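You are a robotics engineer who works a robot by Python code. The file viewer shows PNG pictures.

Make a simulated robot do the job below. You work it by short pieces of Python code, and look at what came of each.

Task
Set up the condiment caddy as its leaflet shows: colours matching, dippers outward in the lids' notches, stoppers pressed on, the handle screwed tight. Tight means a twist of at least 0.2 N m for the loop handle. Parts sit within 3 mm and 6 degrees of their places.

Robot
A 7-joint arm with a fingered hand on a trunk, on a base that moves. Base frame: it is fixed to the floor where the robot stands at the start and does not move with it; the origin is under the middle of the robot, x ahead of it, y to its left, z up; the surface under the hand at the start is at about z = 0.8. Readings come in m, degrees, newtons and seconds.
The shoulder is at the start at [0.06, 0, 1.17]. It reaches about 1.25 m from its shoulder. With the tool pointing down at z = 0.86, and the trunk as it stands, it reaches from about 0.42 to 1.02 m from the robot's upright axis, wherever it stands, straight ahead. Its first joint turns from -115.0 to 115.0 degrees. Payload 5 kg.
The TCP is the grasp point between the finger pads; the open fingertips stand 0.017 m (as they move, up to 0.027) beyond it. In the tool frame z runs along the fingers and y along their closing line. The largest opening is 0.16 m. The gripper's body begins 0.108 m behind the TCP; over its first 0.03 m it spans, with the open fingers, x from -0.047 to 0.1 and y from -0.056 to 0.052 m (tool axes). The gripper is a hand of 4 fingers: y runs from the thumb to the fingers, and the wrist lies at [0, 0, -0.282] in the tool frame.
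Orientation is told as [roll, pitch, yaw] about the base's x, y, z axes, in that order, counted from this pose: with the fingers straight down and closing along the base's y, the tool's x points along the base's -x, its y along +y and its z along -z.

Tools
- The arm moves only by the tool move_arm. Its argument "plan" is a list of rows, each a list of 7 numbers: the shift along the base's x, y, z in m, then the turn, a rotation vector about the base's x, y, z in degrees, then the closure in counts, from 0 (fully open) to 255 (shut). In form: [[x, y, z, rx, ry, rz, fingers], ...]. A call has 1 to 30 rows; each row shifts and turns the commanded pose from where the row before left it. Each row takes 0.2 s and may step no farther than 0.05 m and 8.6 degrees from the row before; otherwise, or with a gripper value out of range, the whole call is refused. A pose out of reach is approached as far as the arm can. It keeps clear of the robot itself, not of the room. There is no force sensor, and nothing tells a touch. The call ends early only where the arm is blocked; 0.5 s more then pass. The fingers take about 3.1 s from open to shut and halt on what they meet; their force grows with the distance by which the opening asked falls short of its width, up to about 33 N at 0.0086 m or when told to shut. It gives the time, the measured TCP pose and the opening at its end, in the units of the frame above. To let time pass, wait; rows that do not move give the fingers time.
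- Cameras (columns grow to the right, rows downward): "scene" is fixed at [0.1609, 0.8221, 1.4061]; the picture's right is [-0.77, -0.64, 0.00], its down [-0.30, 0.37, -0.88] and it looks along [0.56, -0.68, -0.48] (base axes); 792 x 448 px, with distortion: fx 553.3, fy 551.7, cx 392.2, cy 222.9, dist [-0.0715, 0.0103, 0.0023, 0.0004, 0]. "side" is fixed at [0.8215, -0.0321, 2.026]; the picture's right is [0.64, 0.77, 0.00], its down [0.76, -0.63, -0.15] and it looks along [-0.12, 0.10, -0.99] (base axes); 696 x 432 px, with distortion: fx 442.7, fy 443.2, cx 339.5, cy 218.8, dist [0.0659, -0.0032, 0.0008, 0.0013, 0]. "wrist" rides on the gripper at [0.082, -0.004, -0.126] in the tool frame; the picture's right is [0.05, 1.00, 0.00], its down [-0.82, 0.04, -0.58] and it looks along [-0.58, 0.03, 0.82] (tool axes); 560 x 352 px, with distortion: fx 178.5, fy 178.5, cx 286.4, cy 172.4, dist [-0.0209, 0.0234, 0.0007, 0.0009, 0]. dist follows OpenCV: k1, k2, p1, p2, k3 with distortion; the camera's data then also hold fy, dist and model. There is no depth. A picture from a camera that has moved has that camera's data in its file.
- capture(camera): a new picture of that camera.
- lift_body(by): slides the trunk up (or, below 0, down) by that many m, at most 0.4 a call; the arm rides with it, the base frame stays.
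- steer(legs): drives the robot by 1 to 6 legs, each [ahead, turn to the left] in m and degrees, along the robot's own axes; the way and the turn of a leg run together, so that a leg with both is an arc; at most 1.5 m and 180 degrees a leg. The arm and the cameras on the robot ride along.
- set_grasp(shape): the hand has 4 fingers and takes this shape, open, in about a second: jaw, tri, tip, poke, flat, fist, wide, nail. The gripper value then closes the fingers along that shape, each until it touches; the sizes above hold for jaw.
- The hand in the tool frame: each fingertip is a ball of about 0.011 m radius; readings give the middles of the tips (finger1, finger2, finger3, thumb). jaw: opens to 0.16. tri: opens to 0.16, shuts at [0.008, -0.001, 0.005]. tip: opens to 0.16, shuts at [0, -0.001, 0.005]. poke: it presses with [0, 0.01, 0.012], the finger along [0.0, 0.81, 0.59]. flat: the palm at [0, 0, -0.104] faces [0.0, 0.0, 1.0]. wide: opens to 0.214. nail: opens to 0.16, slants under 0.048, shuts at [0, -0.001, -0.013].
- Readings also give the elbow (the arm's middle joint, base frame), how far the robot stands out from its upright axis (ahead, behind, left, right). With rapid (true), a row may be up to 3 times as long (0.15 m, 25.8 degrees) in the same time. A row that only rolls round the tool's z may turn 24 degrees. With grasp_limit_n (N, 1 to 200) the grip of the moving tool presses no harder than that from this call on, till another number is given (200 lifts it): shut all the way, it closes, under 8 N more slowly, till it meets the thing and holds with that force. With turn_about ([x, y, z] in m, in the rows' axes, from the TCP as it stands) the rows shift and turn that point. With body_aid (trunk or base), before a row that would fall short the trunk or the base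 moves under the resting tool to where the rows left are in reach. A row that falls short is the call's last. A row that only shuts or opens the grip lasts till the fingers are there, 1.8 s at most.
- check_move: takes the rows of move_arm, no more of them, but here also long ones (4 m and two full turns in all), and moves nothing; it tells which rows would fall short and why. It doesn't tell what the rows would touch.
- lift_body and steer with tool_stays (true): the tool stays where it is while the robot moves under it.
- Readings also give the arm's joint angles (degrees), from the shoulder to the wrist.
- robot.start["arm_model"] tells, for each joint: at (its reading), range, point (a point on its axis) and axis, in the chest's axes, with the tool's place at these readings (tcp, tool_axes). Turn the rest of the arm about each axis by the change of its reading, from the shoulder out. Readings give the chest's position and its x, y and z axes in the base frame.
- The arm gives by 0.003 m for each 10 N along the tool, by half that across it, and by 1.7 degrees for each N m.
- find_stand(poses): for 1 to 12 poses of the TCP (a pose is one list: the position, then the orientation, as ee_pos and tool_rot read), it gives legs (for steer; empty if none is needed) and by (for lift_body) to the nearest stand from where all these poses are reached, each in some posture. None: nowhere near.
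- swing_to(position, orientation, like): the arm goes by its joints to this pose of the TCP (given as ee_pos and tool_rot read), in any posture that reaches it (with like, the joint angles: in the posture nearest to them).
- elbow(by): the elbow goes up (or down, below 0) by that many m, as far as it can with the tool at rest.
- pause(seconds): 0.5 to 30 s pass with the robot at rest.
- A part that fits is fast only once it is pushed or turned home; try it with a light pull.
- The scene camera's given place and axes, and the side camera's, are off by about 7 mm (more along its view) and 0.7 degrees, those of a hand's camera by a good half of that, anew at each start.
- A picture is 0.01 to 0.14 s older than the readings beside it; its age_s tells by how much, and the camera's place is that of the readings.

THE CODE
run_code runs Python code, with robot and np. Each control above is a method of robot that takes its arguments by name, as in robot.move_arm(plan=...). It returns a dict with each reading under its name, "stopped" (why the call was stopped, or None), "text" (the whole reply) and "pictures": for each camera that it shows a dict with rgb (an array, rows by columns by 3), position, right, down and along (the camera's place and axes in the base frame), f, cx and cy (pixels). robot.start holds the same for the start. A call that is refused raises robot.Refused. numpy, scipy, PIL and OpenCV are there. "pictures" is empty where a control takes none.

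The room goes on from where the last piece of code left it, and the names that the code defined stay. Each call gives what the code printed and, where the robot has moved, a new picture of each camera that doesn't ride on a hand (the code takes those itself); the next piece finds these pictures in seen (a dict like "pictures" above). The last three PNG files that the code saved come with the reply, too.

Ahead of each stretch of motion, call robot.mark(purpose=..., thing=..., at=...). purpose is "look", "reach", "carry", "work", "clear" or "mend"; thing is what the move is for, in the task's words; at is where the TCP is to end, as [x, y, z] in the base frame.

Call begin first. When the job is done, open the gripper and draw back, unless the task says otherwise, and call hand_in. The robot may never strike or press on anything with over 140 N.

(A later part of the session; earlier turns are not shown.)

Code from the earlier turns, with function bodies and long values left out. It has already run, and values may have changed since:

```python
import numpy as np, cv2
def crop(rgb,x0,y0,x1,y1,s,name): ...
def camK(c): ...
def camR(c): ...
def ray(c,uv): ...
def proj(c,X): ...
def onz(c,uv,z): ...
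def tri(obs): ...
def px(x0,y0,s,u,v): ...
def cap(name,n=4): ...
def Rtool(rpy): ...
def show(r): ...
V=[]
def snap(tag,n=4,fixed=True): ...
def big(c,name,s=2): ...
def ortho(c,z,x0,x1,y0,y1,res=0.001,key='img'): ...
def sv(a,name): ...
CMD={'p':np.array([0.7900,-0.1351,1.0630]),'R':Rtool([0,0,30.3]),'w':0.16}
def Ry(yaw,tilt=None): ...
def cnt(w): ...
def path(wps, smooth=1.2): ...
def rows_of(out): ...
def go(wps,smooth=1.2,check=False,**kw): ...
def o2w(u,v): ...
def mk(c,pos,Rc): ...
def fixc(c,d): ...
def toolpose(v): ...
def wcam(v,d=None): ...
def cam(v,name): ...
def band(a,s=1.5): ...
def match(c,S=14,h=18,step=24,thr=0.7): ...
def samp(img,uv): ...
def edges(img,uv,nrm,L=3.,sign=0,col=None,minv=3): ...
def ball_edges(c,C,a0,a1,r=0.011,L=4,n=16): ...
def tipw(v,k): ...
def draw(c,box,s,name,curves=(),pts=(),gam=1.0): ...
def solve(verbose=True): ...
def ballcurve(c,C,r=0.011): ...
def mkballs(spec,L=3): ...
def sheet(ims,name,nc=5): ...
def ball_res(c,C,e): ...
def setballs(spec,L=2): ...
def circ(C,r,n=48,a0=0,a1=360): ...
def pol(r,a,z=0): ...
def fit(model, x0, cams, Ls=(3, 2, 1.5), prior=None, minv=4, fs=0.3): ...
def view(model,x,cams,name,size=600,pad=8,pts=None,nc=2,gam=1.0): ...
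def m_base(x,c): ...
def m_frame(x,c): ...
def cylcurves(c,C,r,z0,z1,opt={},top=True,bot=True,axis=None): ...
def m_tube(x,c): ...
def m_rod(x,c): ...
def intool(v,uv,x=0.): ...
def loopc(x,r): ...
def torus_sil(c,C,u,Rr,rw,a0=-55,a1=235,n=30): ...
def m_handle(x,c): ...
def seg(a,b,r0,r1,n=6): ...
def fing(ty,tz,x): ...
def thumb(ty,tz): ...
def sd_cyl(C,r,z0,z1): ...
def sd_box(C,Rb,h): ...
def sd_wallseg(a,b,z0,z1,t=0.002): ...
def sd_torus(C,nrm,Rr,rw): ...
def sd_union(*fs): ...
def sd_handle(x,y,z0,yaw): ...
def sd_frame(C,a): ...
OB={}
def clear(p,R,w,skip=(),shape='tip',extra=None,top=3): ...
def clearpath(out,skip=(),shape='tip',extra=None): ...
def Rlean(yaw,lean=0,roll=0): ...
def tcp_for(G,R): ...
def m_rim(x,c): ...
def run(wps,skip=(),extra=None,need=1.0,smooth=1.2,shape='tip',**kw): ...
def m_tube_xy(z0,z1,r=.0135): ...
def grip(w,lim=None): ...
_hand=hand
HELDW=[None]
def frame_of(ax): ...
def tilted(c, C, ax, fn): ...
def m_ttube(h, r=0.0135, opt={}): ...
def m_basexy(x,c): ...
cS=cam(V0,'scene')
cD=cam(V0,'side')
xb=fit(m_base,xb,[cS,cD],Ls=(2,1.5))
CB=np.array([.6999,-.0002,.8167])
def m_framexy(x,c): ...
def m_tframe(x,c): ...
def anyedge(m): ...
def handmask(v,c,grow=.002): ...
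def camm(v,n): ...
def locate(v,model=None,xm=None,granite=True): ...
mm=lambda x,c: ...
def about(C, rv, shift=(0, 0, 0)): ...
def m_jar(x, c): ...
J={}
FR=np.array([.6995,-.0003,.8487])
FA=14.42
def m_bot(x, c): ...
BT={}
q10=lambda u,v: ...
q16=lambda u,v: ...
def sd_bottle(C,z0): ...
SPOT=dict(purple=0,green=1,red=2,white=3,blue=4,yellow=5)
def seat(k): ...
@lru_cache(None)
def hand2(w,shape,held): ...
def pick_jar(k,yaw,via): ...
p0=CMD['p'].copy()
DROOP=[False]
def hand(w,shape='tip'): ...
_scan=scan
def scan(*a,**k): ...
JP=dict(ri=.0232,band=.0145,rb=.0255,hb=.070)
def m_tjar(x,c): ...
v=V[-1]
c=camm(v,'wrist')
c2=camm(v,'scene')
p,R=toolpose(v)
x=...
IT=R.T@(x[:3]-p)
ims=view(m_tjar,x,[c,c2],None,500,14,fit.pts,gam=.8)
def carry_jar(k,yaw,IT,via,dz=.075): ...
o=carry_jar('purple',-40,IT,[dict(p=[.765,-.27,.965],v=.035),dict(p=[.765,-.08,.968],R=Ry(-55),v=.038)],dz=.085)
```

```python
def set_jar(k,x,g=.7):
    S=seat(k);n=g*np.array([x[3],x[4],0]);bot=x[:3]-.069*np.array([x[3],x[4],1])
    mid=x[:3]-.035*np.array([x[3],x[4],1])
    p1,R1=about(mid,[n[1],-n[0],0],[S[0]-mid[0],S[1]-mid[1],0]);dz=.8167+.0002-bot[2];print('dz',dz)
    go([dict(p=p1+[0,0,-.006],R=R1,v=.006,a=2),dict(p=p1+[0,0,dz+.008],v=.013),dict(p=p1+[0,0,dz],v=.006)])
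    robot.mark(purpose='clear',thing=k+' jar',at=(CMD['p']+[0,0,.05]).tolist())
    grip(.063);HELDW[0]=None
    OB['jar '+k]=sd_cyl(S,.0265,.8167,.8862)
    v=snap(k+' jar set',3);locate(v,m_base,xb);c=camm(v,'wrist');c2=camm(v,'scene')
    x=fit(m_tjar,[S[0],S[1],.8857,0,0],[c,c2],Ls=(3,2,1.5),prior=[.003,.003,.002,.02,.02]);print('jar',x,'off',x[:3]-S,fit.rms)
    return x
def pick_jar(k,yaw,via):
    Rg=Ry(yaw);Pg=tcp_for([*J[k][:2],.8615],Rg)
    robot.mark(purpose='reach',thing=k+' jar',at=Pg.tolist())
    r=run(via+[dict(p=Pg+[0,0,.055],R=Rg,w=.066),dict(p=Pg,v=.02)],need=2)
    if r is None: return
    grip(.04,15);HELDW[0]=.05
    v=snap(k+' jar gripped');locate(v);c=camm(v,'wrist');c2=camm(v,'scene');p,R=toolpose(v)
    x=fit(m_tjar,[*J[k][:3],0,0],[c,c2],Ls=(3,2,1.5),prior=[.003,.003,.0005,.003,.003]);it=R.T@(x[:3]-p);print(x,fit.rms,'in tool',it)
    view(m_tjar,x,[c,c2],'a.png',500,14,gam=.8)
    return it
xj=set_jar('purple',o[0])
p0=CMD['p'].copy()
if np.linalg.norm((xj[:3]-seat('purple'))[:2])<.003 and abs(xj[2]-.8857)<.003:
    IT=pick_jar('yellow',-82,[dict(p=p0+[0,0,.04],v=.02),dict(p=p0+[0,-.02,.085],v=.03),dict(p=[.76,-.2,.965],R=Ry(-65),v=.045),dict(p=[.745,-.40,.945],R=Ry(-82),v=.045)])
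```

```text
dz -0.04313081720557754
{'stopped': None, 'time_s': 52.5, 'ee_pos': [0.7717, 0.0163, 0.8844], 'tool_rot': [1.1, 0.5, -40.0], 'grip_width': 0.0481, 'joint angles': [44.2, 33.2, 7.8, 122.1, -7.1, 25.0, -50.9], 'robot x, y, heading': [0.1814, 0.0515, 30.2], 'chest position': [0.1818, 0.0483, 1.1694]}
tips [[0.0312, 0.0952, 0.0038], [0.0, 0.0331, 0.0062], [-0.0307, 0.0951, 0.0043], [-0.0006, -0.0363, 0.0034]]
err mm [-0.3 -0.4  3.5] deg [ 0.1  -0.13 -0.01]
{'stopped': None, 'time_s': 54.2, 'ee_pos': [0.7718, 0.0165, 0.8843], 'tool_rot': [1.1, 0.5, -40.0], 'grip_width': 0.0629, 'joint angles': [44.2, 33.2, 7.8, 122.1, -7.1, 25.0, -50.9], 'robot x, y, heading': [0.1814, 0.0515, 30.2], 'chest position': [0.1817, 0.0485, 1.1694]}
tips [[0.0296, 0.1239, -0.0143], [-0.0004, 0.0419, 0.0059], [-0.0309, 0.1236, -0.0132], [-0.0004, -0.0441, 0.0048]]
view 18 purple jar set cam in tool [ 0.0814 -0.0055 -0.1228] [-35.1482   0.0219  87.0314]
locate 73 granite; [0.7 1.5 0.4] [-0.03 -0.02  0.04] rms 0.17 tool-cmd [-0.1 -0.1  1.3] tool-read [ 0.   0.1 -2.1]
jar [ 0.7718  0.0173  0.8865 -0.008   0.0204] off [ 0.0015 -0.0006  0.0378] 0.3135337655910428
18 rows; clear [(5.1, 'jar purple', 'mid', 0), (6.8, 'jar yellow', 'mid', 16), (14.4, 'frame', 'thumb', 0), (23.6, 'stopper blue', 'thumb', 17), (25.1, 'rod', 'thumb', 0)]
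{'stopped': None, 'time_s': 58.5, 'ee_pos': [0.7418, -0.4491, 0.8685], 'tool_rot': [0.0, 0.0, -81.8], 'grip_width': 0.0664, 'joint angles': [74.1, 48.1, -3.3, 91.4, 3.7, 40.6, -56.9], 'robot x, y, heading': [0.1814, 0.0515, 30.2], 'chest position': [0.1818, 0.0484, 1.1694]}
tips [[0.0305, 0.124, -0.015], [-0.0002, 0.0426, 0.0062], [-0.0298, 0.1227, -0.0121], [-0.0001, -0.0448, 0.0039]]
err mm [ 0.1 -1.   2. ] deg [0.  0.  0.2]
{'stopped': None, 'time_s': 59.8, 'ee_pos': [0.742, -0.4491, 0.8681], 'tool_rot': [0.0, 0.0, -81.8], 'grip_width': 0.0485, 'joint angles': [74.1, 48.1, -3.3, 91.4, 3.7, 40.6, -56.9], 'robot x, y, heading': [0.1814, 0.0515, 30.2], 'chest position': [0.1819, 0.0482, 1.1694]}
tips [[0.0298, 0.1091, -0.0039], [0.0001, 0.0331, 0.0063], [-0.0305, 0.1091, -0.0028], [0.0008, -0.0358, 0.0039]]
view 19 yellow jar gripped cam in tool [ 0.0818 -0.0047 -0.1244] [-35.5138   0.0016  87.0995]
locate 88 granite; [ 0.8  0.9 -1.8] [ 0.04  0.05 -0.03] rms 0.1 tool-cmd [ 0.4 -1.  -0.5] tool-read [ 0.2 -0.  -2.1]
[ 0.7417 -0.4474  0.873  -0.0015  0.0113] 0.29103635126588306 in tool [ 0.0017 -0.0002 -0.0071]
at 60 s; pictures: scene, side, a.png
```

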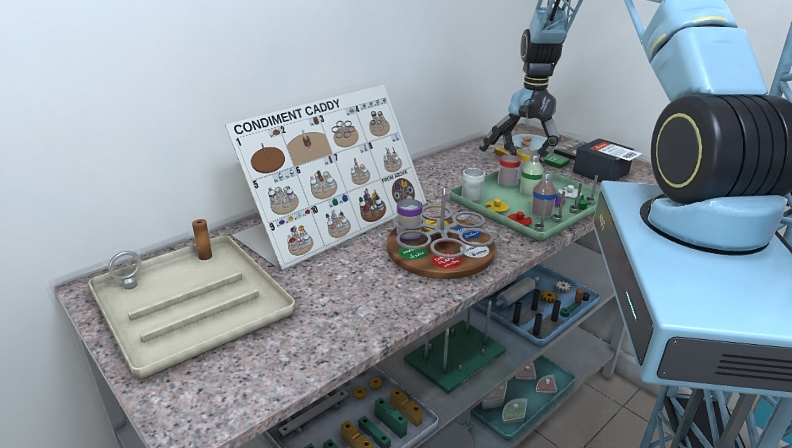

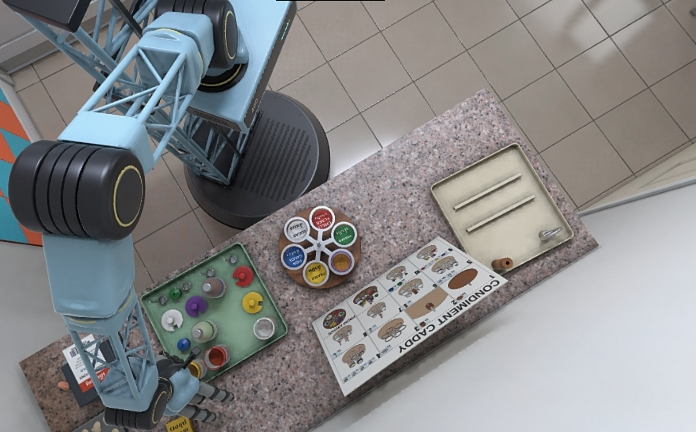

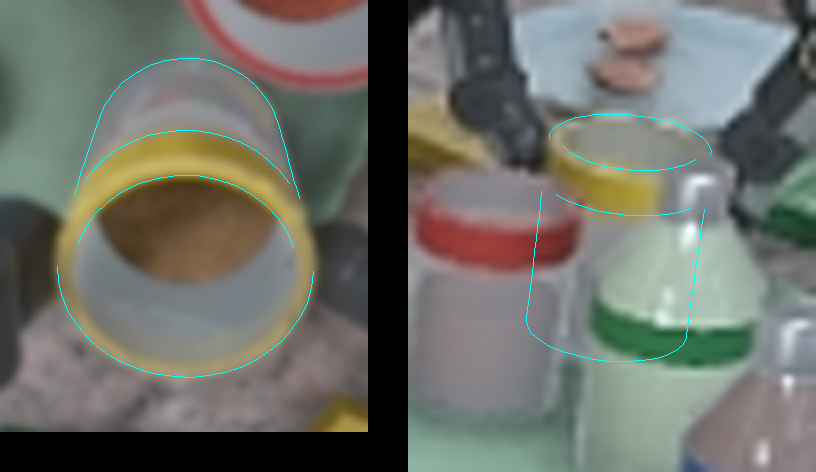

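```python
def jarcheck(k,v,cams=('scene','side')):
    S=seat(k);cs=[cam(v,n) for n in cams]
    x=fit(m_jar,[S[0],S[1],.8862,.0265,.0147],cs,Ls=(2,1.5,1.2),prior=[.01,.01,.002,.0003,.0003]);print(k,'jar',x[:3],'off spot mm',np.round((x[:2]-(CB+pol(.0731,14.46+60*SPOT[k]))[:2])*1e3,1));return x
jarcheck('purple',V[-1])
print(fit(m_tframe,[*FR,FA,0,0],[cam(V[-1],'scene'),cam(V[-1],'side')],Ls=(1.5,1.2)))
IT=np.array([.0012,-.0002,-.0068])
o=carry_jar('yellow',-90,IT,[dict(p=[.745,-.40,.965],v=.035),dict(p=[.755,-.12,.968],R=Ry(-88),v=.04)],dz=.085)
a=draw(wcam(V[-2]),[235,105,340,220],4,None);b=draw(wcam(V[-1]),[235,105,340,220],4,None)
sheet(o[1]+[a,b],'a.png',4)
```

```text
purple jar [0.7732 0.0151 0.8852] off spot mm [ 2.6 -2.9]
[ 0.6996 -0.0005  0.8487 14.4939 -0.0024  0.0021]
18 rows; clear [(10.3, 'frame', 'held', 17), (12.2, 'rimR', 'held', 0), (15.3, 'jar red', 'held', 4), (20.3, 'jar purple', 'held', 16), (27.6, 'bottle green', 'held', 6)]
{'stopped': None, 'time_s': 63.8, 'ee_pos': [0.7517, -0.0533, 0.9266], 'tool_rot': [0.0, 0.1, -89.8], 'grip_width': 0.0485, 'joint angles': [41.1, 28.2, -4.2, 122.9, 4.6, 29.1, -18.9], 'robot x, y, heading': [0.1814, 0.0515, 30.2], 'chest position': [0.1819, 0.0484, 1.1694]}
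tips [[0.0295, 0.0938, 0.0034], [0.0001, 0.0331, 0.0063], [-0.0304, 0.0967, 0.0036], [0.0008, -0.0358, 0.0039]]
err mm [ 0.5 -0.2  3.4] deg [0.1 0.  0.2]
view 20 yellow jar over ring cam in tool [ 0.083  -0.0055 -0.1227] [-35.0849   0.0269  86.8736]
locate 62 granite; [ 1.3 -0.4  0.5] [-0.01 -0.12  0.07] rms 0.12 tool-cmd [0.5 0.8 1.2] tool-read [-0.   1.  -2.2]
[ 0.7516 -0.0509  0.9305  0.0025  0.0049] 0.304287336788445 in tool [ 0.0015 -0.0001 -0.0061] bottom-seat [0.0008 0.0013 0.0118]
frame [ 0.6994 -0.0005  0.8486 14.5404  0.0009 -0.0011]
at 64 s; pictures: scene, side, a.png
```

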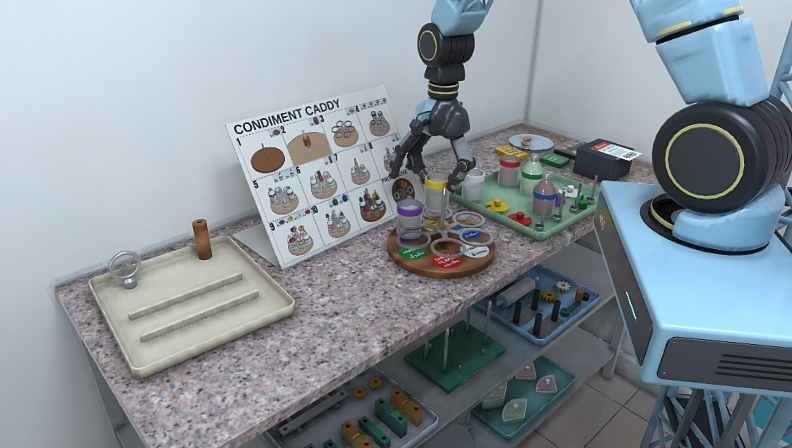

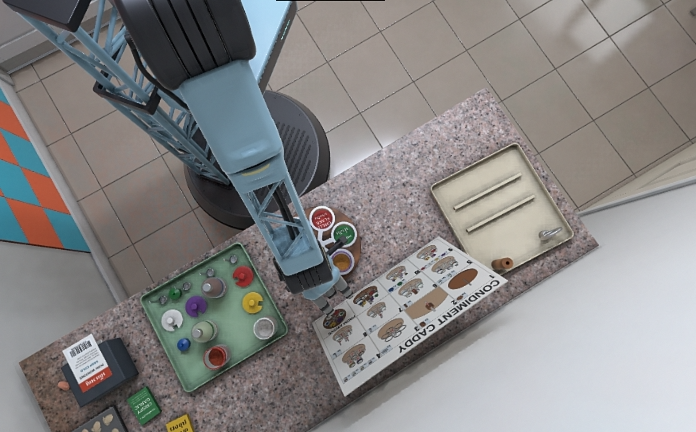

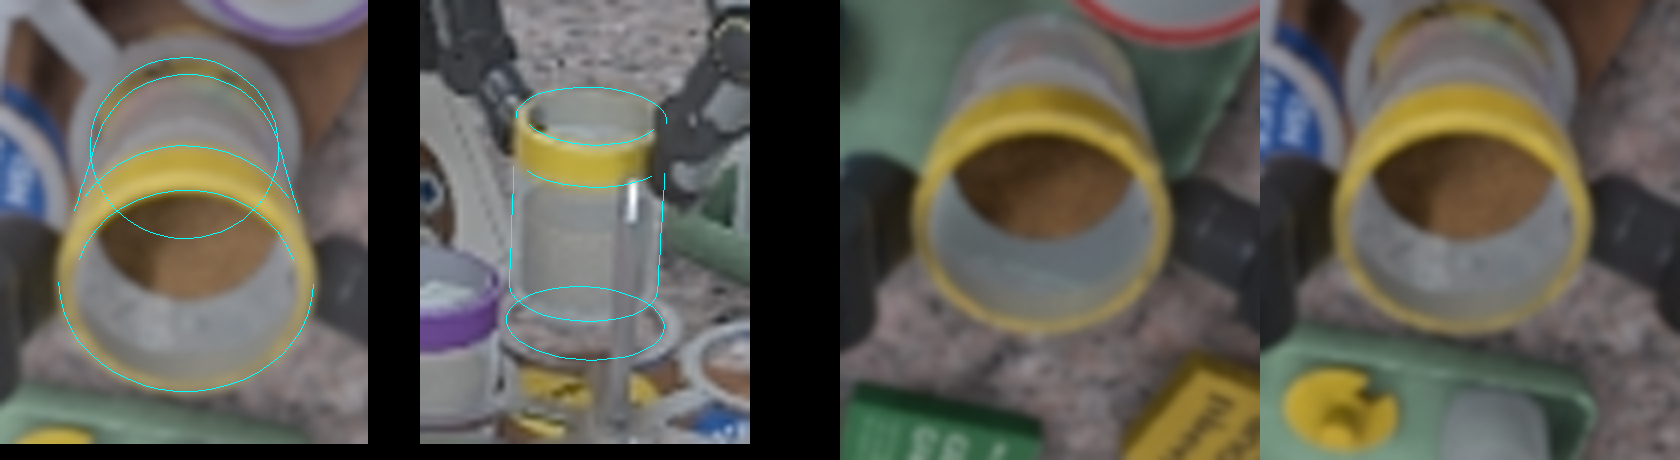

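```python
COL=dict(purple=[.3,-1,.7],yellow=[.5,.5,-1],red=[1,-.5,-.5],white=[.33,.33,.33],green=[-.6,1,-.4],blue=[-.7,-.2,.9])
def m_rimj(k):
    col=np.array(COL[k])
    def m(x,c):
        C=np.array(x[:3]);a=np.degrees(np.arctan2(*(c['position'][:2]-C[:2])[::-1]))
        return [(circ(C,x[3],24,a+90,a+270),{'ref':C,'col':-col}),(circ(C-[0,0,x[5]],x[3],24,a-85,a+85),{'ref':C,'col':-col}),(circ(C,x[4],24,a-80,a+80),{'ref':C,'col':col})]
    return m
cs=[cam(V[19],'scene'),cam(V[19],'side'),wcam(V[20])]
m=m_rimj('purple')
x=fit(m,[.771,.017,.886,.0265,.0229,.0145],cs,Ls=(2,1.5,1.2),prior=[.01,.01,.003,.001,.001,.001]);print(x,fit.rms,x[:3]-seat('purple'))
ims=view(lambda x,c:m(x,c)+[(circ(seat('purple'),.0285),{})],x,cs,None,500,8,fit.pts,gam=.8)
x=fit(m,[*J['purple'][:3],.0265,.0229,.0145],[cS,cD],Ls=(2,1.5,1.2),prior=[.01,.01,.003,.001,.001,.001]);print('on tray',x,fit.rms)
sheet(ims,'a.png',3)
```

```text
[0.7711 0.0174 0.8868 0.0273 0.0224 0.0137] 0.28062625205299163 [ 0.0008 -0.0005  0.0381]
on tray [ 0.764  -0.3102  0.8716  0.0274  0.0216  0.0132] 0.15410203064687683
at 64 s; pictures: a.png
```

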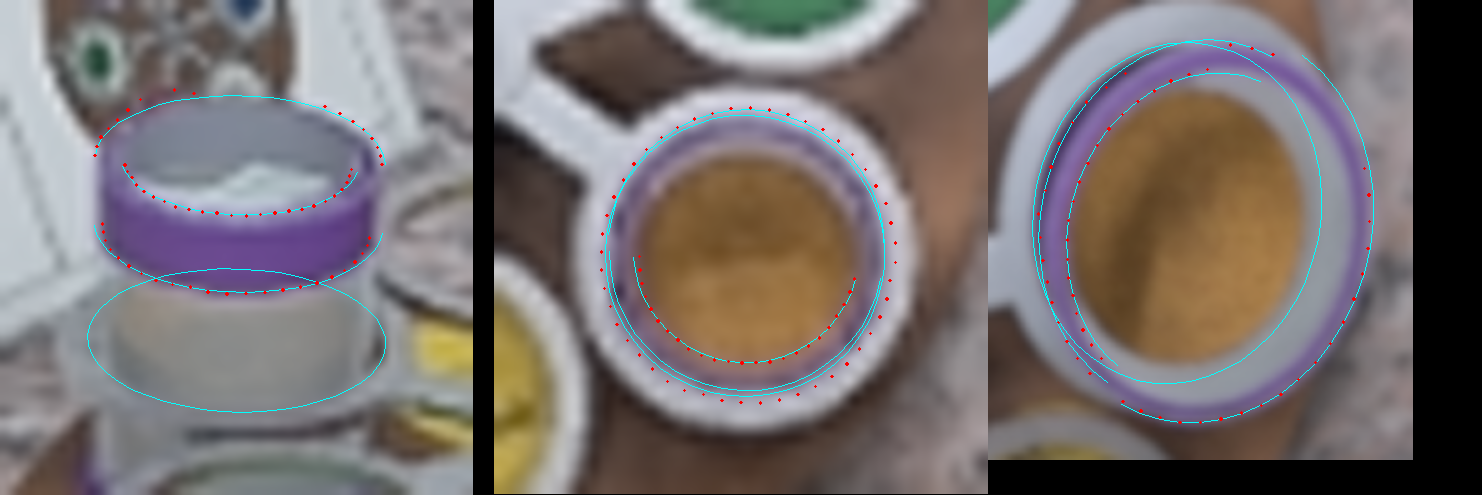

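```python
x=o[0].copy();x[3:]=0;x[2]=toolpose(V[-1])[0][2]-IT[2]-.0005
xj=set_jar('yellow',x,0)
p0=CMD['p'].copy()
if np.linalg.norm((xj[:3]-seat('yellow'))[:2])<.003 and abs(xj[2]-.8857)<.003:
    IT=pick_jar('white',-130,[dict(p=p0+[0,0,.04],v=.02),dict(p=p0+[0,-.03,.07],v=.03),dict(p=[.77,-.2,.94],R=Ry(-125),v=.04)])
```

```text
dz -0.04479229707923715
{'stopped': None, 'time_s': 65.3, 'ee_pos': [0.7508, -0.056, 0.8809], 'tool_rot': [0.0, 0.2, -89.8], 'grip_width': 0.0485, 'joint angles': [42.1, 32.8, -3.5, 123.1, 5.3, 24.1, -19.9], 'robot x, y, heading': [0.1814, 0.0515, 30.2], 'chest position': [0.1814, 0.0484, 1.1695]}
tips [[0.0295, 0.0938, 0.0034], [0.0001, 0.0331, 0.0063], [-0.0304, 0.0967, 0.0036], [0.0002, -0.036, 0.0036]]
err mm [ 0.6 -1.2  2.5] deg [0.2 0.  0.2]
{'stopped': None, 'time_s': 66.8, 'ee_pos': [0.7508, -0.0559, 0.8794], 'tool_rot': [0.0, 0.2, -89.8], 'grip_width': 0.0635, 'joint angles': [42.1, 32.9, -3.5, 123.2, 5.3, 24.0, -19.9], 'robot x, y, heading': [0.1814, 0.0515, 30.2], 'chest position': [0.1818, 0.0485, 1.1694]}
tips [[0.0294, 0.1219, -0.0132], [-0.0001, 0.0417, 0.0055], [-0.0308, 0.1234, -0.0138], [-0.0003, -0.0436, 0.0042]]
view 21 yellow jar set cam in tool [ 0.0831 -0.0053 -0.1246] [-35.1876   0.0767  86.9958]
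locate 43 granite; [ 1.1 -0.1  0.2] [-0.06 -0.05  0.24] rms 0.16 tool-cmd [ 0.5 -0.1  0.6] tool-read [-0.1  1.1 -0.4]
jar [ 0.7504 -0.0536  0.8867  0.0013  0.0034] off [-0.0002 -0.0011  0.038 ] 0.38436116452645835
13 rows; clear [(4.4, 'jar yellow', 'mid', 0), (6.8, 'jar white', 'thumb', 11), (12.3, 'frame', 'thumb', 0), (13.7, 'leaflet', 'idle', 0), (28.8, 'rimR', 'mid', 12)]
{'stopped': None, 'time_s': 69.8, 'ee_pos': [0.776, -0.2411, 0.8693], 'tool_rot': [0.0, 0.1, -129.8], 'grip_width': 0.0644, 'joint angles': [52.0, 40.9, -11.5, 108.8, 14.8, 31.8, -3.2], 'robot x, y, heading': [0.1814, 0.0515, 30.2], 'chest position': [0.1821, 0.048, 1.1709]}
tips [[0.0298, 0.1243, -0.0145], [0.0003, 0.0433, 0.0068], [-0.0301, 0.1231, -0.0151], [-0.0001, -0.0445, 0.004]]
err mm [0.1 0.5 2.8] deg [ 0.08 -0.06  0.2 ]
{'stopped': None, 'time_s': 71.1, 'ee_pos': [0.7758, -0.2413, 0.8688], 'tool_rot': [0.0, 0.1, -129.8], 'grip_width': 0.0477, 'joint angles': [52.0, 40.9, -11.5, 108.9, 14.8, 31.7, -3.3], 'robot x, y, heading': [0.1814, 0.0515, 30.2], 'chest position': [0.1821, 0.048, 1.1709]}
tips [[0.0298, 0.1085, -0.0027], [-0.0004, 0.0325, 0.0062], [-0.0305, 0.1076, -0.0024], [0.0, -0.0363, 0.0037]]
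view 22 white jar gripped cam in tool [ 0.0807 -0.0045 -0.1233] [-35.2005  -0.0221  87.0156]
locate 130 granite; [ 1.3  0.2 -0.4] [ 0.04 -0.01  0.  ] rms 0.12 tool-cmd [-0.1 -0.2 -0.1] tool-read [ 0.  -0.5 -2.4]
[ 0.7758 -0.2411  0.8718  0.0037  0.0041] 0.2003943867394336 in tool [ 0.0005 -0.0005 -0.0054]
at 71 s; pictures: scene, side, a.png
```

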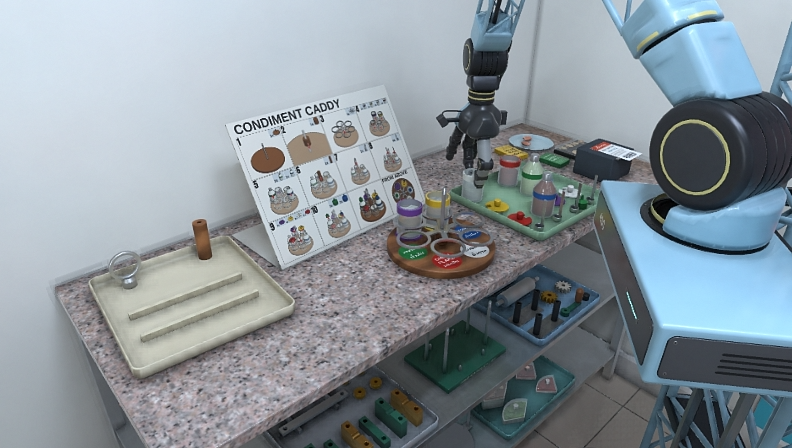

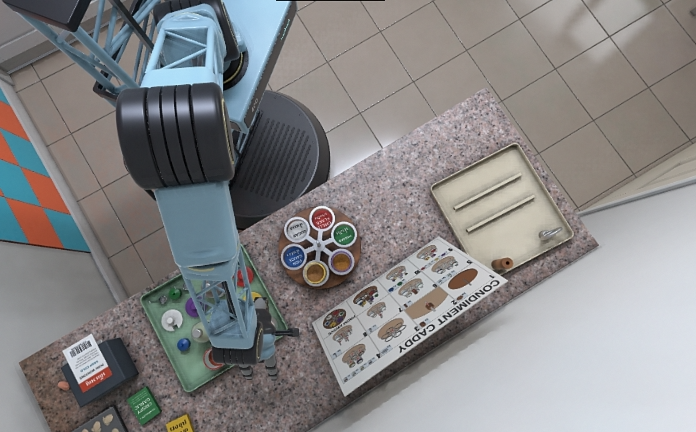

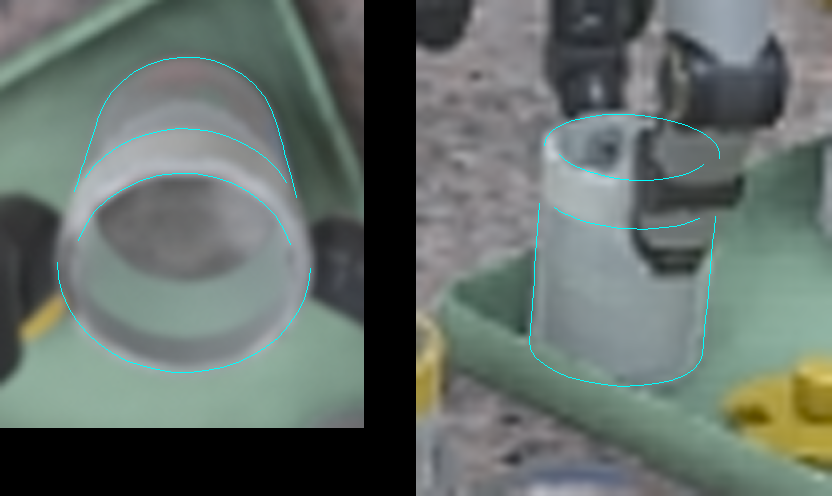

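```python
def place_jar(k,yaw,IT,via,dz):
    o=carry_jar(k,yaw,IT,via,dz)
    if o is None: return None
    x=o[0].copy();sheet(o[1],'b.png',2);p,R=toolpose(V[-1])
    if np.hypot(x[3],x[4])>.045 or np.linalg.norm(R.T@(x[:3]-p)-IT)>.003: print('CHECK');return None
    x[3:]=0;x[:3]=(x[:3]+p+R@IT)/2
    xj=set_jar(k,x,0)
    return xj if np.linalg.norm((xj[:3]-seat(k))[:2])<.003 and abs(xj[2]-.886)<.003 else None
xj=place_jar('white',-165,IT,[dict(p=[.75,-.21,.95],R=Ry(-140),v=.03),dict(p=[.65,-.08,.96],R=Ry(-160),v=.038)],.06)
for yw in(-170,-160,-150): print(yw,scan([*J['red'][:2],.862],.066,['jar red'],[yw]))
print([(y,int(d)) for y,d in scan([*seat('red')[:2],.8757],.063,[],range(-275,91,5)) if d>4])
```

```text
14 rows; clear [(10.2, 'rimR', 'held', 0), (10.3, 'frame', 'held', 13), (21.5, 'lid yellow', 'held', 0), (38.5, 'spacer', 'held', 13), (42.4, 'rod', 'held', 11)]
{'stopped': None, 'time_s': 74.4, 'ee_pos': [0.6282, -0.0177, 0.9274], 'tool_rot': [0.1, 0.0, -164.7], 'grip_width': 0.0477, 'joint angles': [24.7, 20.7, -21.5, 140.4, 20.7, 21.5, 40.8], 'robot x, y, heading': [0.1814, 0.0515, 30.2], 'chest position': [0.1819, 0.0481, 1.1709]}
tips [[0.0302, 0.094, 0.0046], [-0.0004, 0.0325, 0.0062], [-0.0304, 0.094, 0.0041], [0.0, -0.0363, 0.0037]]
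err mm [-0.4  0.8  2.8] deg [-0.1  -0.03  0.3 ]
view 23 white jar over ring cam in tool [ 0.0822 -0.0023 -0.1242] [-35.3126   0.0167  87.1615]
locate 56 granite; [ 0.4  0.4 -0.7] [ 0.19 -0.1   0.02] rms 0.17 tool-cmd [ 0.3 -0.3  1.3] tool-read [ 0.7 -1.1 -1.5]
[ 0.6298 -0.0179  0.9326  0.0065  0.005 ] 0.48017039669631517 in tool [ 0.0011 -0.0007 -0.0066] bottom-seat [0.0007 0.0003 0.0139]
frame [ 0.6994 -0.0005  0.8486 14.5093  0.0001 -0.0009]
dz -0.04601445788206804
{'stopped': None, 'time_s': 76.1, 'ee_pos': [0.6253, -0.0179, 0.8823], 'tool_rot': [0.1, 0.0, -164.7], 'grip_width': 0.0475, 'joint angles': [30.9, 26.6, -14.8, 140.7, 26.3, 14.9, 35.4], 'robot x, y, heading': [0.1814, 0.0515, 30.2], 'chest position': [0.1817, 0.0481, 1.171]}
tips [[0.0302, 0.094, 0.0046], [-0.0004, 0.0325, 0.0062], [-0.0304, 0.094, 0.0041], [0.0, -0.0363, 0.0037]]
err mm [-2.5  1.1  3.7] deg [-0.1  -0.03  0.3 ]
{'stopped': None, 'time_s': 77.6, 'ee_pos': [0.6273, -0.0192, 0.8791], 'tool_rot': [0.1, 0.0, -164.7], 'grip_width': 0.0639, 'joint angles': [31.2, 26.8, -14.5, 140.7, 26.5, 14.7, 35.3], 'robot x, y, heading': [0.1814, 0.0515, 30.2], 'chest position': [0.182, 0.0481, 1.1709]}
tips [[0.0302, 0.1236, -0.0129], [0.0005, 0.0422, 0.0059], [-0.0305, 0.1223, -0.0123], [0.0007, -0.0441, 0.0047]]
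view 24 white jar set cam in tool [ 0.082  -0.0036 -0.1241] [-35.2393  -0.0781  87.0681]
locate 39 granite; [ 0.7  0.1 -0.4] [ 0.14 -0.03 -0.04] rms 0.2 tool-cmd [ 0.2 -0.3 -0.9] tool-read [ 0.7 -0.1 -1.4]
jar [ 0.6281 -0.0181  0.8865  0.0029  0.0081] off [-0.0006  0.0004  0.0378] 0.23854572310429384
-170 [(-170, 32.2)]
-160 [(-160, 24.5)]
-150 [(-150, 16.5)]
[(-275, 12), (-270, 11), (-265, 11), (-260, 11), (-255, 11), (-250, 11), (-245, 9), (-240, 4), (-70, 7), (-65, 11), (-60, 11), (-55, 7), (20, 4), (65, 4), (70, 10), (75, 13), (80, 12), (85, 12), (90, 11)]
at 78 s; pictures: scene, side, b.png
```

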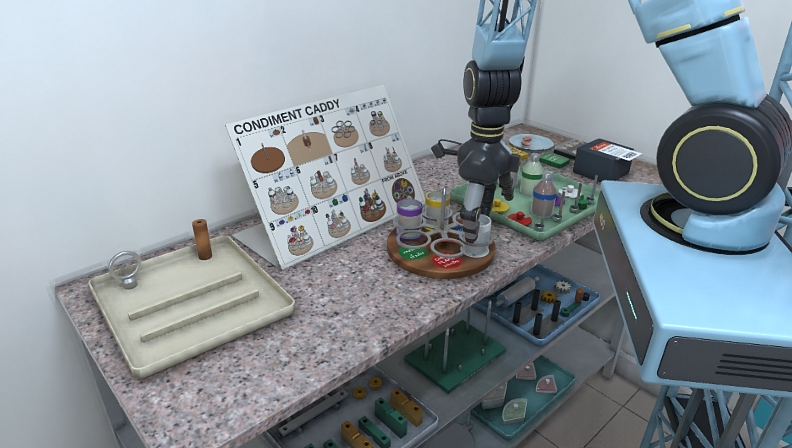

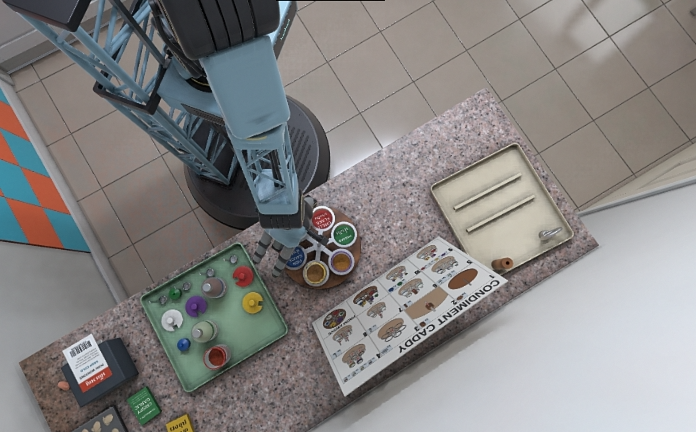

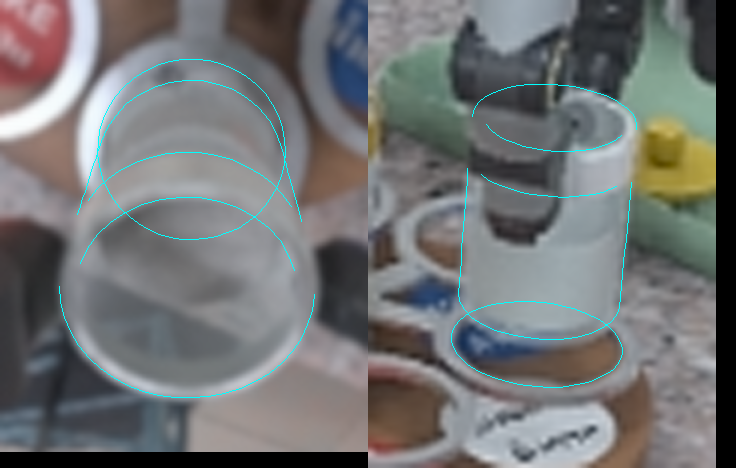

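```python
p0=CMD['p'].copy()
IT=pick_jar('red',-42,[dict(p=p0+[0,0,.04],v=.02),dict(p=p0+[-.003,-.03,.085],R=Ry(-158),v=.03),dict(p=[.70,-.2,.985],R=Ry(-105),v=.04,a=8.4),dict(p=[.752,-.36,.955],R=Ry(-48),v=.04,a=8.4)])
if IT is not None and np.linalg.norm(IT-[0,0,-.006])<.003:
    xj=place_jar('red',-62,IT,[dict(p=[.75,-.33,.985],v=.035),dict(p=[.66,-.12,1.0],R=Ry(-55),v=.04),dict(p=[.632,0,.995],R=Ry(-60),v=.04)],.085)
```

```text
22 rows; clear [(5.0, 'jar white', 'mid', 0), (6.8, 'jar red', 'thumb', 20), (14.1, 'frame', 'mid', 0), (21.8, 'bottle green', 'thumb', 21), (31.2, 'rimR', 'mid', 21)]
{'stopped': None, 'time_s': 82.5, 'ee_pos': [0.7533, -0.3781, 0.8672], 'tool_rot': [-0.1, 0.1, -42.1], 'grip_width': 0.0667, 'joint angles': [73.3, 45.1, 2.4, 98.3, -3.1, 36.9, -86.7], 'robot x, y, heading': [0.1814, 0.0515, 30.2], 'chest position': [0.1821, 0.0479, 1.1709]}
tips [[0.03, 0.124, -0.0146], [-0.0007, 0.0442, 0.0063], [-0.0302, 0.1253, -0.0147], [0.0004, -0.0463, 0.0047]]
err mm [0.5 0.3 0.7] deg [-0.01  0.14 -0.1 ]
{'stopped': None, 'time_s': 83.8, 'ee_pos': [0.7532, -0.3783, 0.8674], 'tool_rot': [0.0, 0.0, -42.1], 'grip_width': 0.0479, 'joint angles': [73.3, 45.0, 2.4, 98.3, -3.1, 36.8, -86.7], 'robot x, y, heading': [0.1814, 0.0515, 30.2], 'chest position': [0.1821, 0.0479, 1.1709]}
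tips [[0.03, 0.1097, -0.0027], [-0.0005, 0.0333, 0.0061], [-0.0295, 0.1098, -0.0026], [-0.0002, -0.0364, 0.0028]]
view 25 red jar gripped cam in tool [ 0.0818 -0.0041 -0.1235] [-35.0126  -0.0536  86.9934]
locate 85 granite; [ 1.6  0.4 -0. ] [-0.26  0.02 -0.04] rms 0.15 tool-cmd [ 1.7  0.5 -1.1] tool-read [ 1.4  0.4 -2. ]
[ 0.7539 -0.3776  0.8718 -0.0008  0.0218] 0.2729391594629149 in tool [ 0.0007 -0.0002 -0.0063]
20 rows; clear [(10.3, 'frame', 'held', 19), (11.9, 'rimR', 'held', 0), (17.0, 'jar white', 'held', 17), (18.0, 'bottle green', 'held', 0), (33.6, 'rod', 'held', 15)]
{'stopped': None, 'time_s': 88.2, 'ee_pos': [0.6492, 0.0521, 0.9253], 'tool_rot': [0.0, 0.1, -62.0], 'grip_width': 0.0477, 'joint angles': [38.6, 20.6, 4.9, 139.0, -4.7, 20.6, -27.3], 'robot x, y, heading': [0.1814, 0.0515, 30.2], 'chest position': [0.1822, 0.0481, 1.1706]}
tips [[0.0303, 0.0943, 0.0047], [-0.0005, 0.0333, 0.0061], [-0.0305, 0.0944, 0.004], [0.0, -0.0371, 0.0039]]
err mm [0.  0.1 1.6] deg [ 0.09  0.05 -0.  ]
view 26 red jar over ring cam in tool [ 0.0814 -0.0051 -0.1224] [-35.2792   0.0282  86.9491]
locate 103 granite; [0.8 1.2 0.3] [-0.1   0.09  0.07] rms 0.13 tool-cmd [ 0.4  0.2 -0.8] tool-read [ 0.3  0.1 -2.4]
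[ 0.6488  0.0527  0.9297 -0.0033  0.0044] 0.4325499640735355 in tool [ 0.0008 -0.0005 -0.0068] bottom-seat [0.0006 0.0005 0.011 ]
frame [ 0.6994 -0.0004  0.8485 14.4112 -0.0023 -0.0006]
dz -0.043565066521498164
{'stopped': None, 'time_s': 89.8, 'ee_pos': [0.6491, 0.0507, 0.8813], 'tool_rot': [0.0, 0.1, -62.0], 'grip_width': 0.0477, 'joint angles': [37.4, 26.3, 3.5, 139.3, -5.8, 14.5, -26.5], 'robot x, y, heading': [0.1814, 0.0515, 30.2], 'chest position': [0.1821, 0.048, 1.1706]}
tips [[0.0303, 0.0943, 0.0047], [-0.0005, 0.0333, 0.0061], [-0.0305, 0.0944, 0.004], [0.0, -0.0371, 0.0039]]
err mm [ 0.5 -0.5  1.2] deg [ 0.09  0.05 -0.  ]
{'stopped': None, 'time_s': 91.3, 'ee_pos': [0.6491, 0.0508, 0.8812], 'tool_rot': [0.1, 0.1, -62.0], 'grip_width': 0.0631, 'joint angles': [37.4, 26.3, 3.4, 139.3, -5.8, 14.5, -26.5], 'robot x, y, heading': [0.1814, 0.0515, 30.2], 'chest position': [0.182, 0.0481, 1.1706]}
tips [[0.0303, 0.122, -0.013], [-0.0002, 0.0414, 0.0064], [-0.0311, 0.1234, -0.0129], [0.0, -0.0436, 0.005]]
view 27 red jar set cam in tool [ 0.0809 -0.0057 -0.1252] [-35.3521  -0.0382  86.9196]
locate 88 granite; [ 0.3  2.3 -1.4] [-0.08  0.05  0.04] rms 0.14 tool-cmd [-0.  -0.1 -0.1] tool-read [-0.5  0.3 -1.2]
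jar [ 0.6482  0.0512  0.886  -0.0033  0.0149] off [-0.0002 -0.0007  0.0373] 0.32360470567511834
at 91 s; pictures: scene, side, a.png, b.png
```

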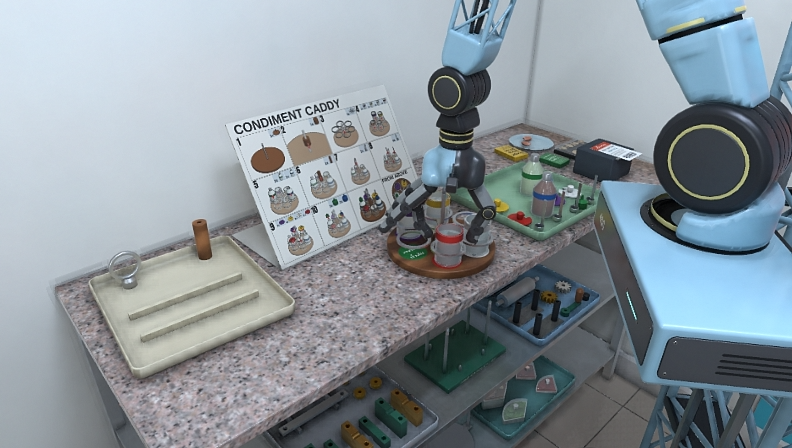

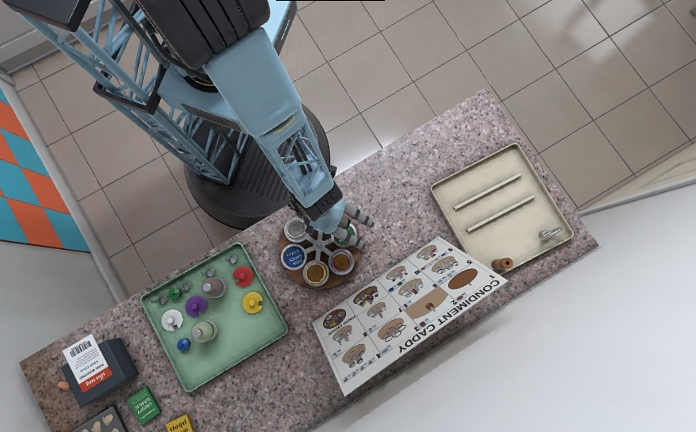

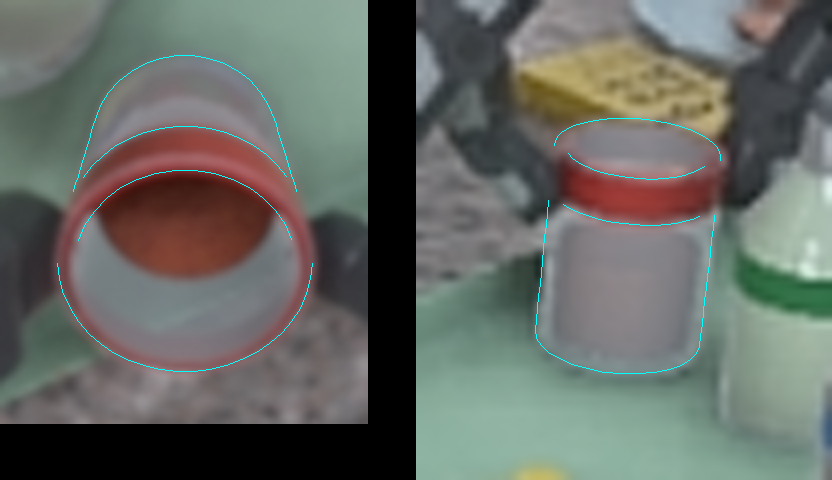

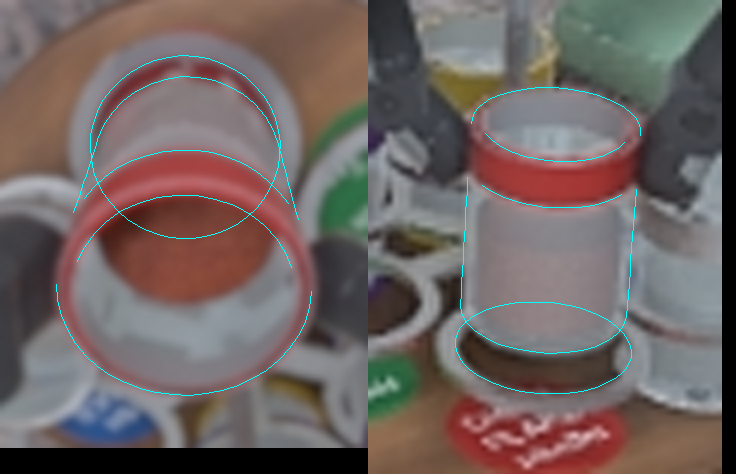

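```python
BP=dict(r=.0265,b0=.0468,b1=.0595,rn=.0092,h=.1045)
def m_tbot(k):
    col=np.array(COL[k])
    def m(x,c): # bottom centre xyz, tilts
        r,b0,b1,rn,h=(x[5:10] if len(x)>5 else BP.values())
        def fn(cl):
            a=np.degrees(np.arctan2(*cl['position'][1::-1]))
            return [(circ([0,0,b0],r,20,a-65,a+65),{'ref':np.array([0,0,b0]),'col':-col}),(circ([0,0,b1],r,20,a-65,a+65),{'ref':np.array([0,0,b1]),'col':col})]+cylcurves(cl,np.zeros(2),rn,h-.012,h,{},True,False)+cylcurves(cl,np.zeros(2),r,.004,b0,{},False,False)
        return tilted(c,x[:3],np.array([x[3],x[4],1]),fn)
    return m
for k in BT:
    x=fit(m_tbot(k),[*BT[k][:2],.803,0,0,*BP.values()],[cam(V[-1],'scene'),cam(V[-1],'side'),wcam(V[25]),wcam(V[16])],Ls=(2,1.5,1.2),prior=[.005,.005,.0001,.001,.001,.001,.002,.002,.001,.002]);print(k,x,fit.rms);BT[k]=x
def reach_bot(k,yaw,via):
    Rg=Ry(yaw);Pg=tcp_for([*BT[k][:2],.9005],Rg)
    robot.mark(purpose='reach',thing=k+' bottle',at=Pg.tolist())
    r=run(via+[dict(p=Pg+[0,0,.06],R=Rg,w=.034),dict(p=Pg+[0,0,.02],v=.02)],need=2)
    if r is None: return
    v=snap('over '+k+' bottle');locate(v);cs=[camm(v,'wrist'),camm(v,'scene')]
    x=fit(m_tbot(k),[*BT[k][:2],.803,0,0,*BP.values()],cs,Ls=(3,2,1.5),prior=[.005,.005,.0001,.001,.001,.001,.002,.002,.001,.002]);print(k,x,fit.rms)
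    view(m_tbot(k),x,cs,'a.png',600,14,fit.pts,gam=.8);return x
p0=CMD['p'].copy()
xg=reach_bot('green',-62,[dict(p=p0+[0,0,.04],v=.02),dict(p=p0+[-.003,0,.085],v=.03),dict(p=[.65,-.1,.985],w=.04,v=.045),dict(p=[.678,-.33,.975],v=.045,w=.034)])
```

```text
blue [ 0.6088 -0.2828  0.803  -0.0002  0.0076  0.0263  0.0468  0.0595  0.0098  0.1042] 0.3789091432661418
green [ 0.6821 -0.3666  0.803  -0.0013 -0.0001  0.026   0.0471  0.0595  0.0095  0.1042] 0.3124533044896605
17 rows; clear [(4.7, 'jar red', 'mid', 0), (10.6, 'bottle green', 'mid', 16), (12.8, 'jar white', 'thumb', 0), (13.3, 'frame', 'mid', 0), (21.0, 'rod', 'mid', 5)]
{'stopped': None, 'time_s': 95.1, 'ee_pos': [0.6816, -0.3661, 0.9269], 'tool_rot': [0.0, 0.1, -62.0], 'grip_width': 0.0346, 'joint angles': [74.8, 35.2, -0.4, 108.3, 0.4, 36.7, -73.3], 'robot x, y, heading': [0.1814, 0.0515, 30.2], 'chest position': [0.1821, 0.0478, 1.1706]}
tips [[0.0301, 0.1227, -0.0123], [-0.0002, 0.0271, 0.0057], [-0.031, 0.1251, -0.015], [0.0, -0.0302, 0.0044]]
err mm [-0.9  0.3  1.4] deg [ 0.09  0.05 -0.  ]
view 28 over green bottle cam in tool [ 0.0821 -0.0051 -0.1242] [-35.1978   0.0464  86.9384]
locate 112 granite; [ 1.4  0.5 -0.5] [-0.08  0.04  0.06] rms 0.09 tool-cmd [-0.3  0.5 -0.2] tool-read [ 0.6  0.2 -1.6]
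green [ 0.6802 -0.364   0.803   0.0002 -0.0001  0.0234  0.0467  0.0597  0.0105  0.1045] 0.2752486511578708
at 95 s; pictures: scene, side, a.png
```

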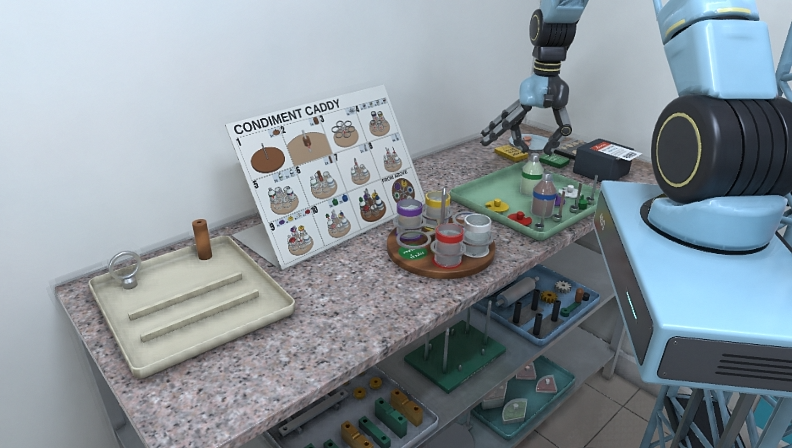

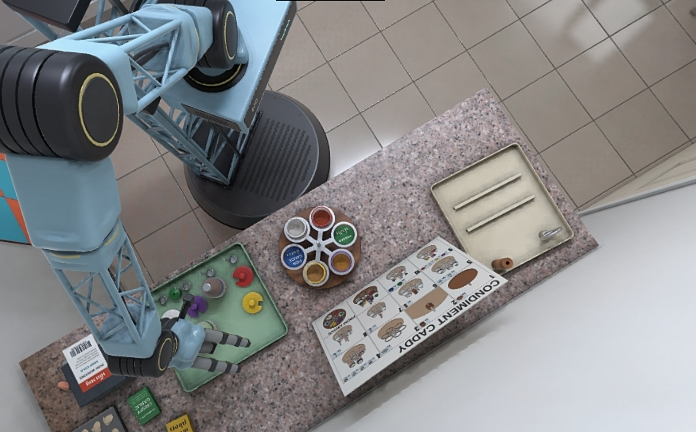

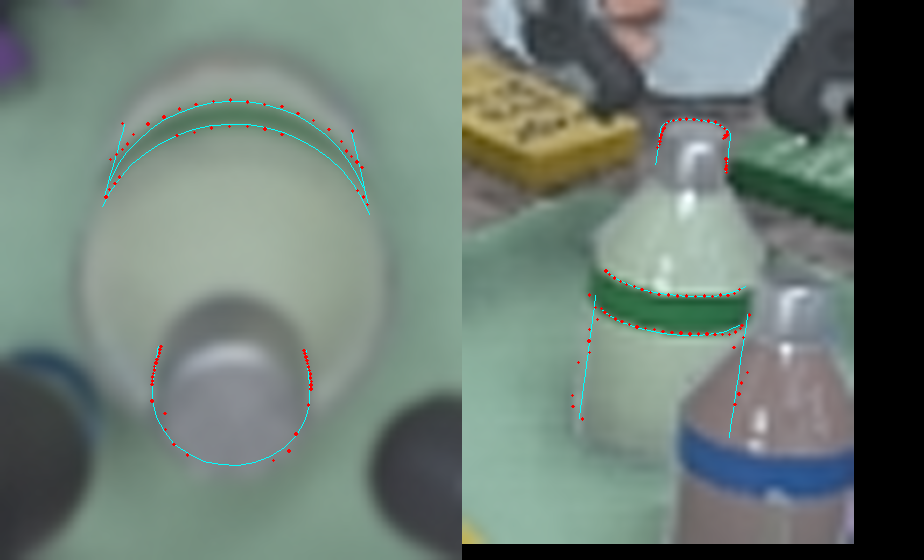

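```python
v=V[-1];cs=[camm(v,'wrist'),camm(v,'scene'),cD]
x=fit(m_tbot('green'),[*BT['green'][:2],.803,0,0,*BP.values()],cs,Ls=(2,1.5,1.2),prior=[.005,.005,.00002,.0001,.0001,.00002,.002,.002,.001,.002]);print(x,fit.rms)
view(lambda x,c:m_tbot('green')(x,c)+[(circ([x[0],x[1],.803+x[9]],x[8]),{})],x,cs,'a.png',600,14,fit.pts,nc=3,gam=.8)
```

```text
[ 0.6819 -0.3669  0.803  -0.     -0.      0.0265  0.0468  0.0599  0.0086  0.1046] 0.28023185285706115
at 95 s; pictures: a.png
```

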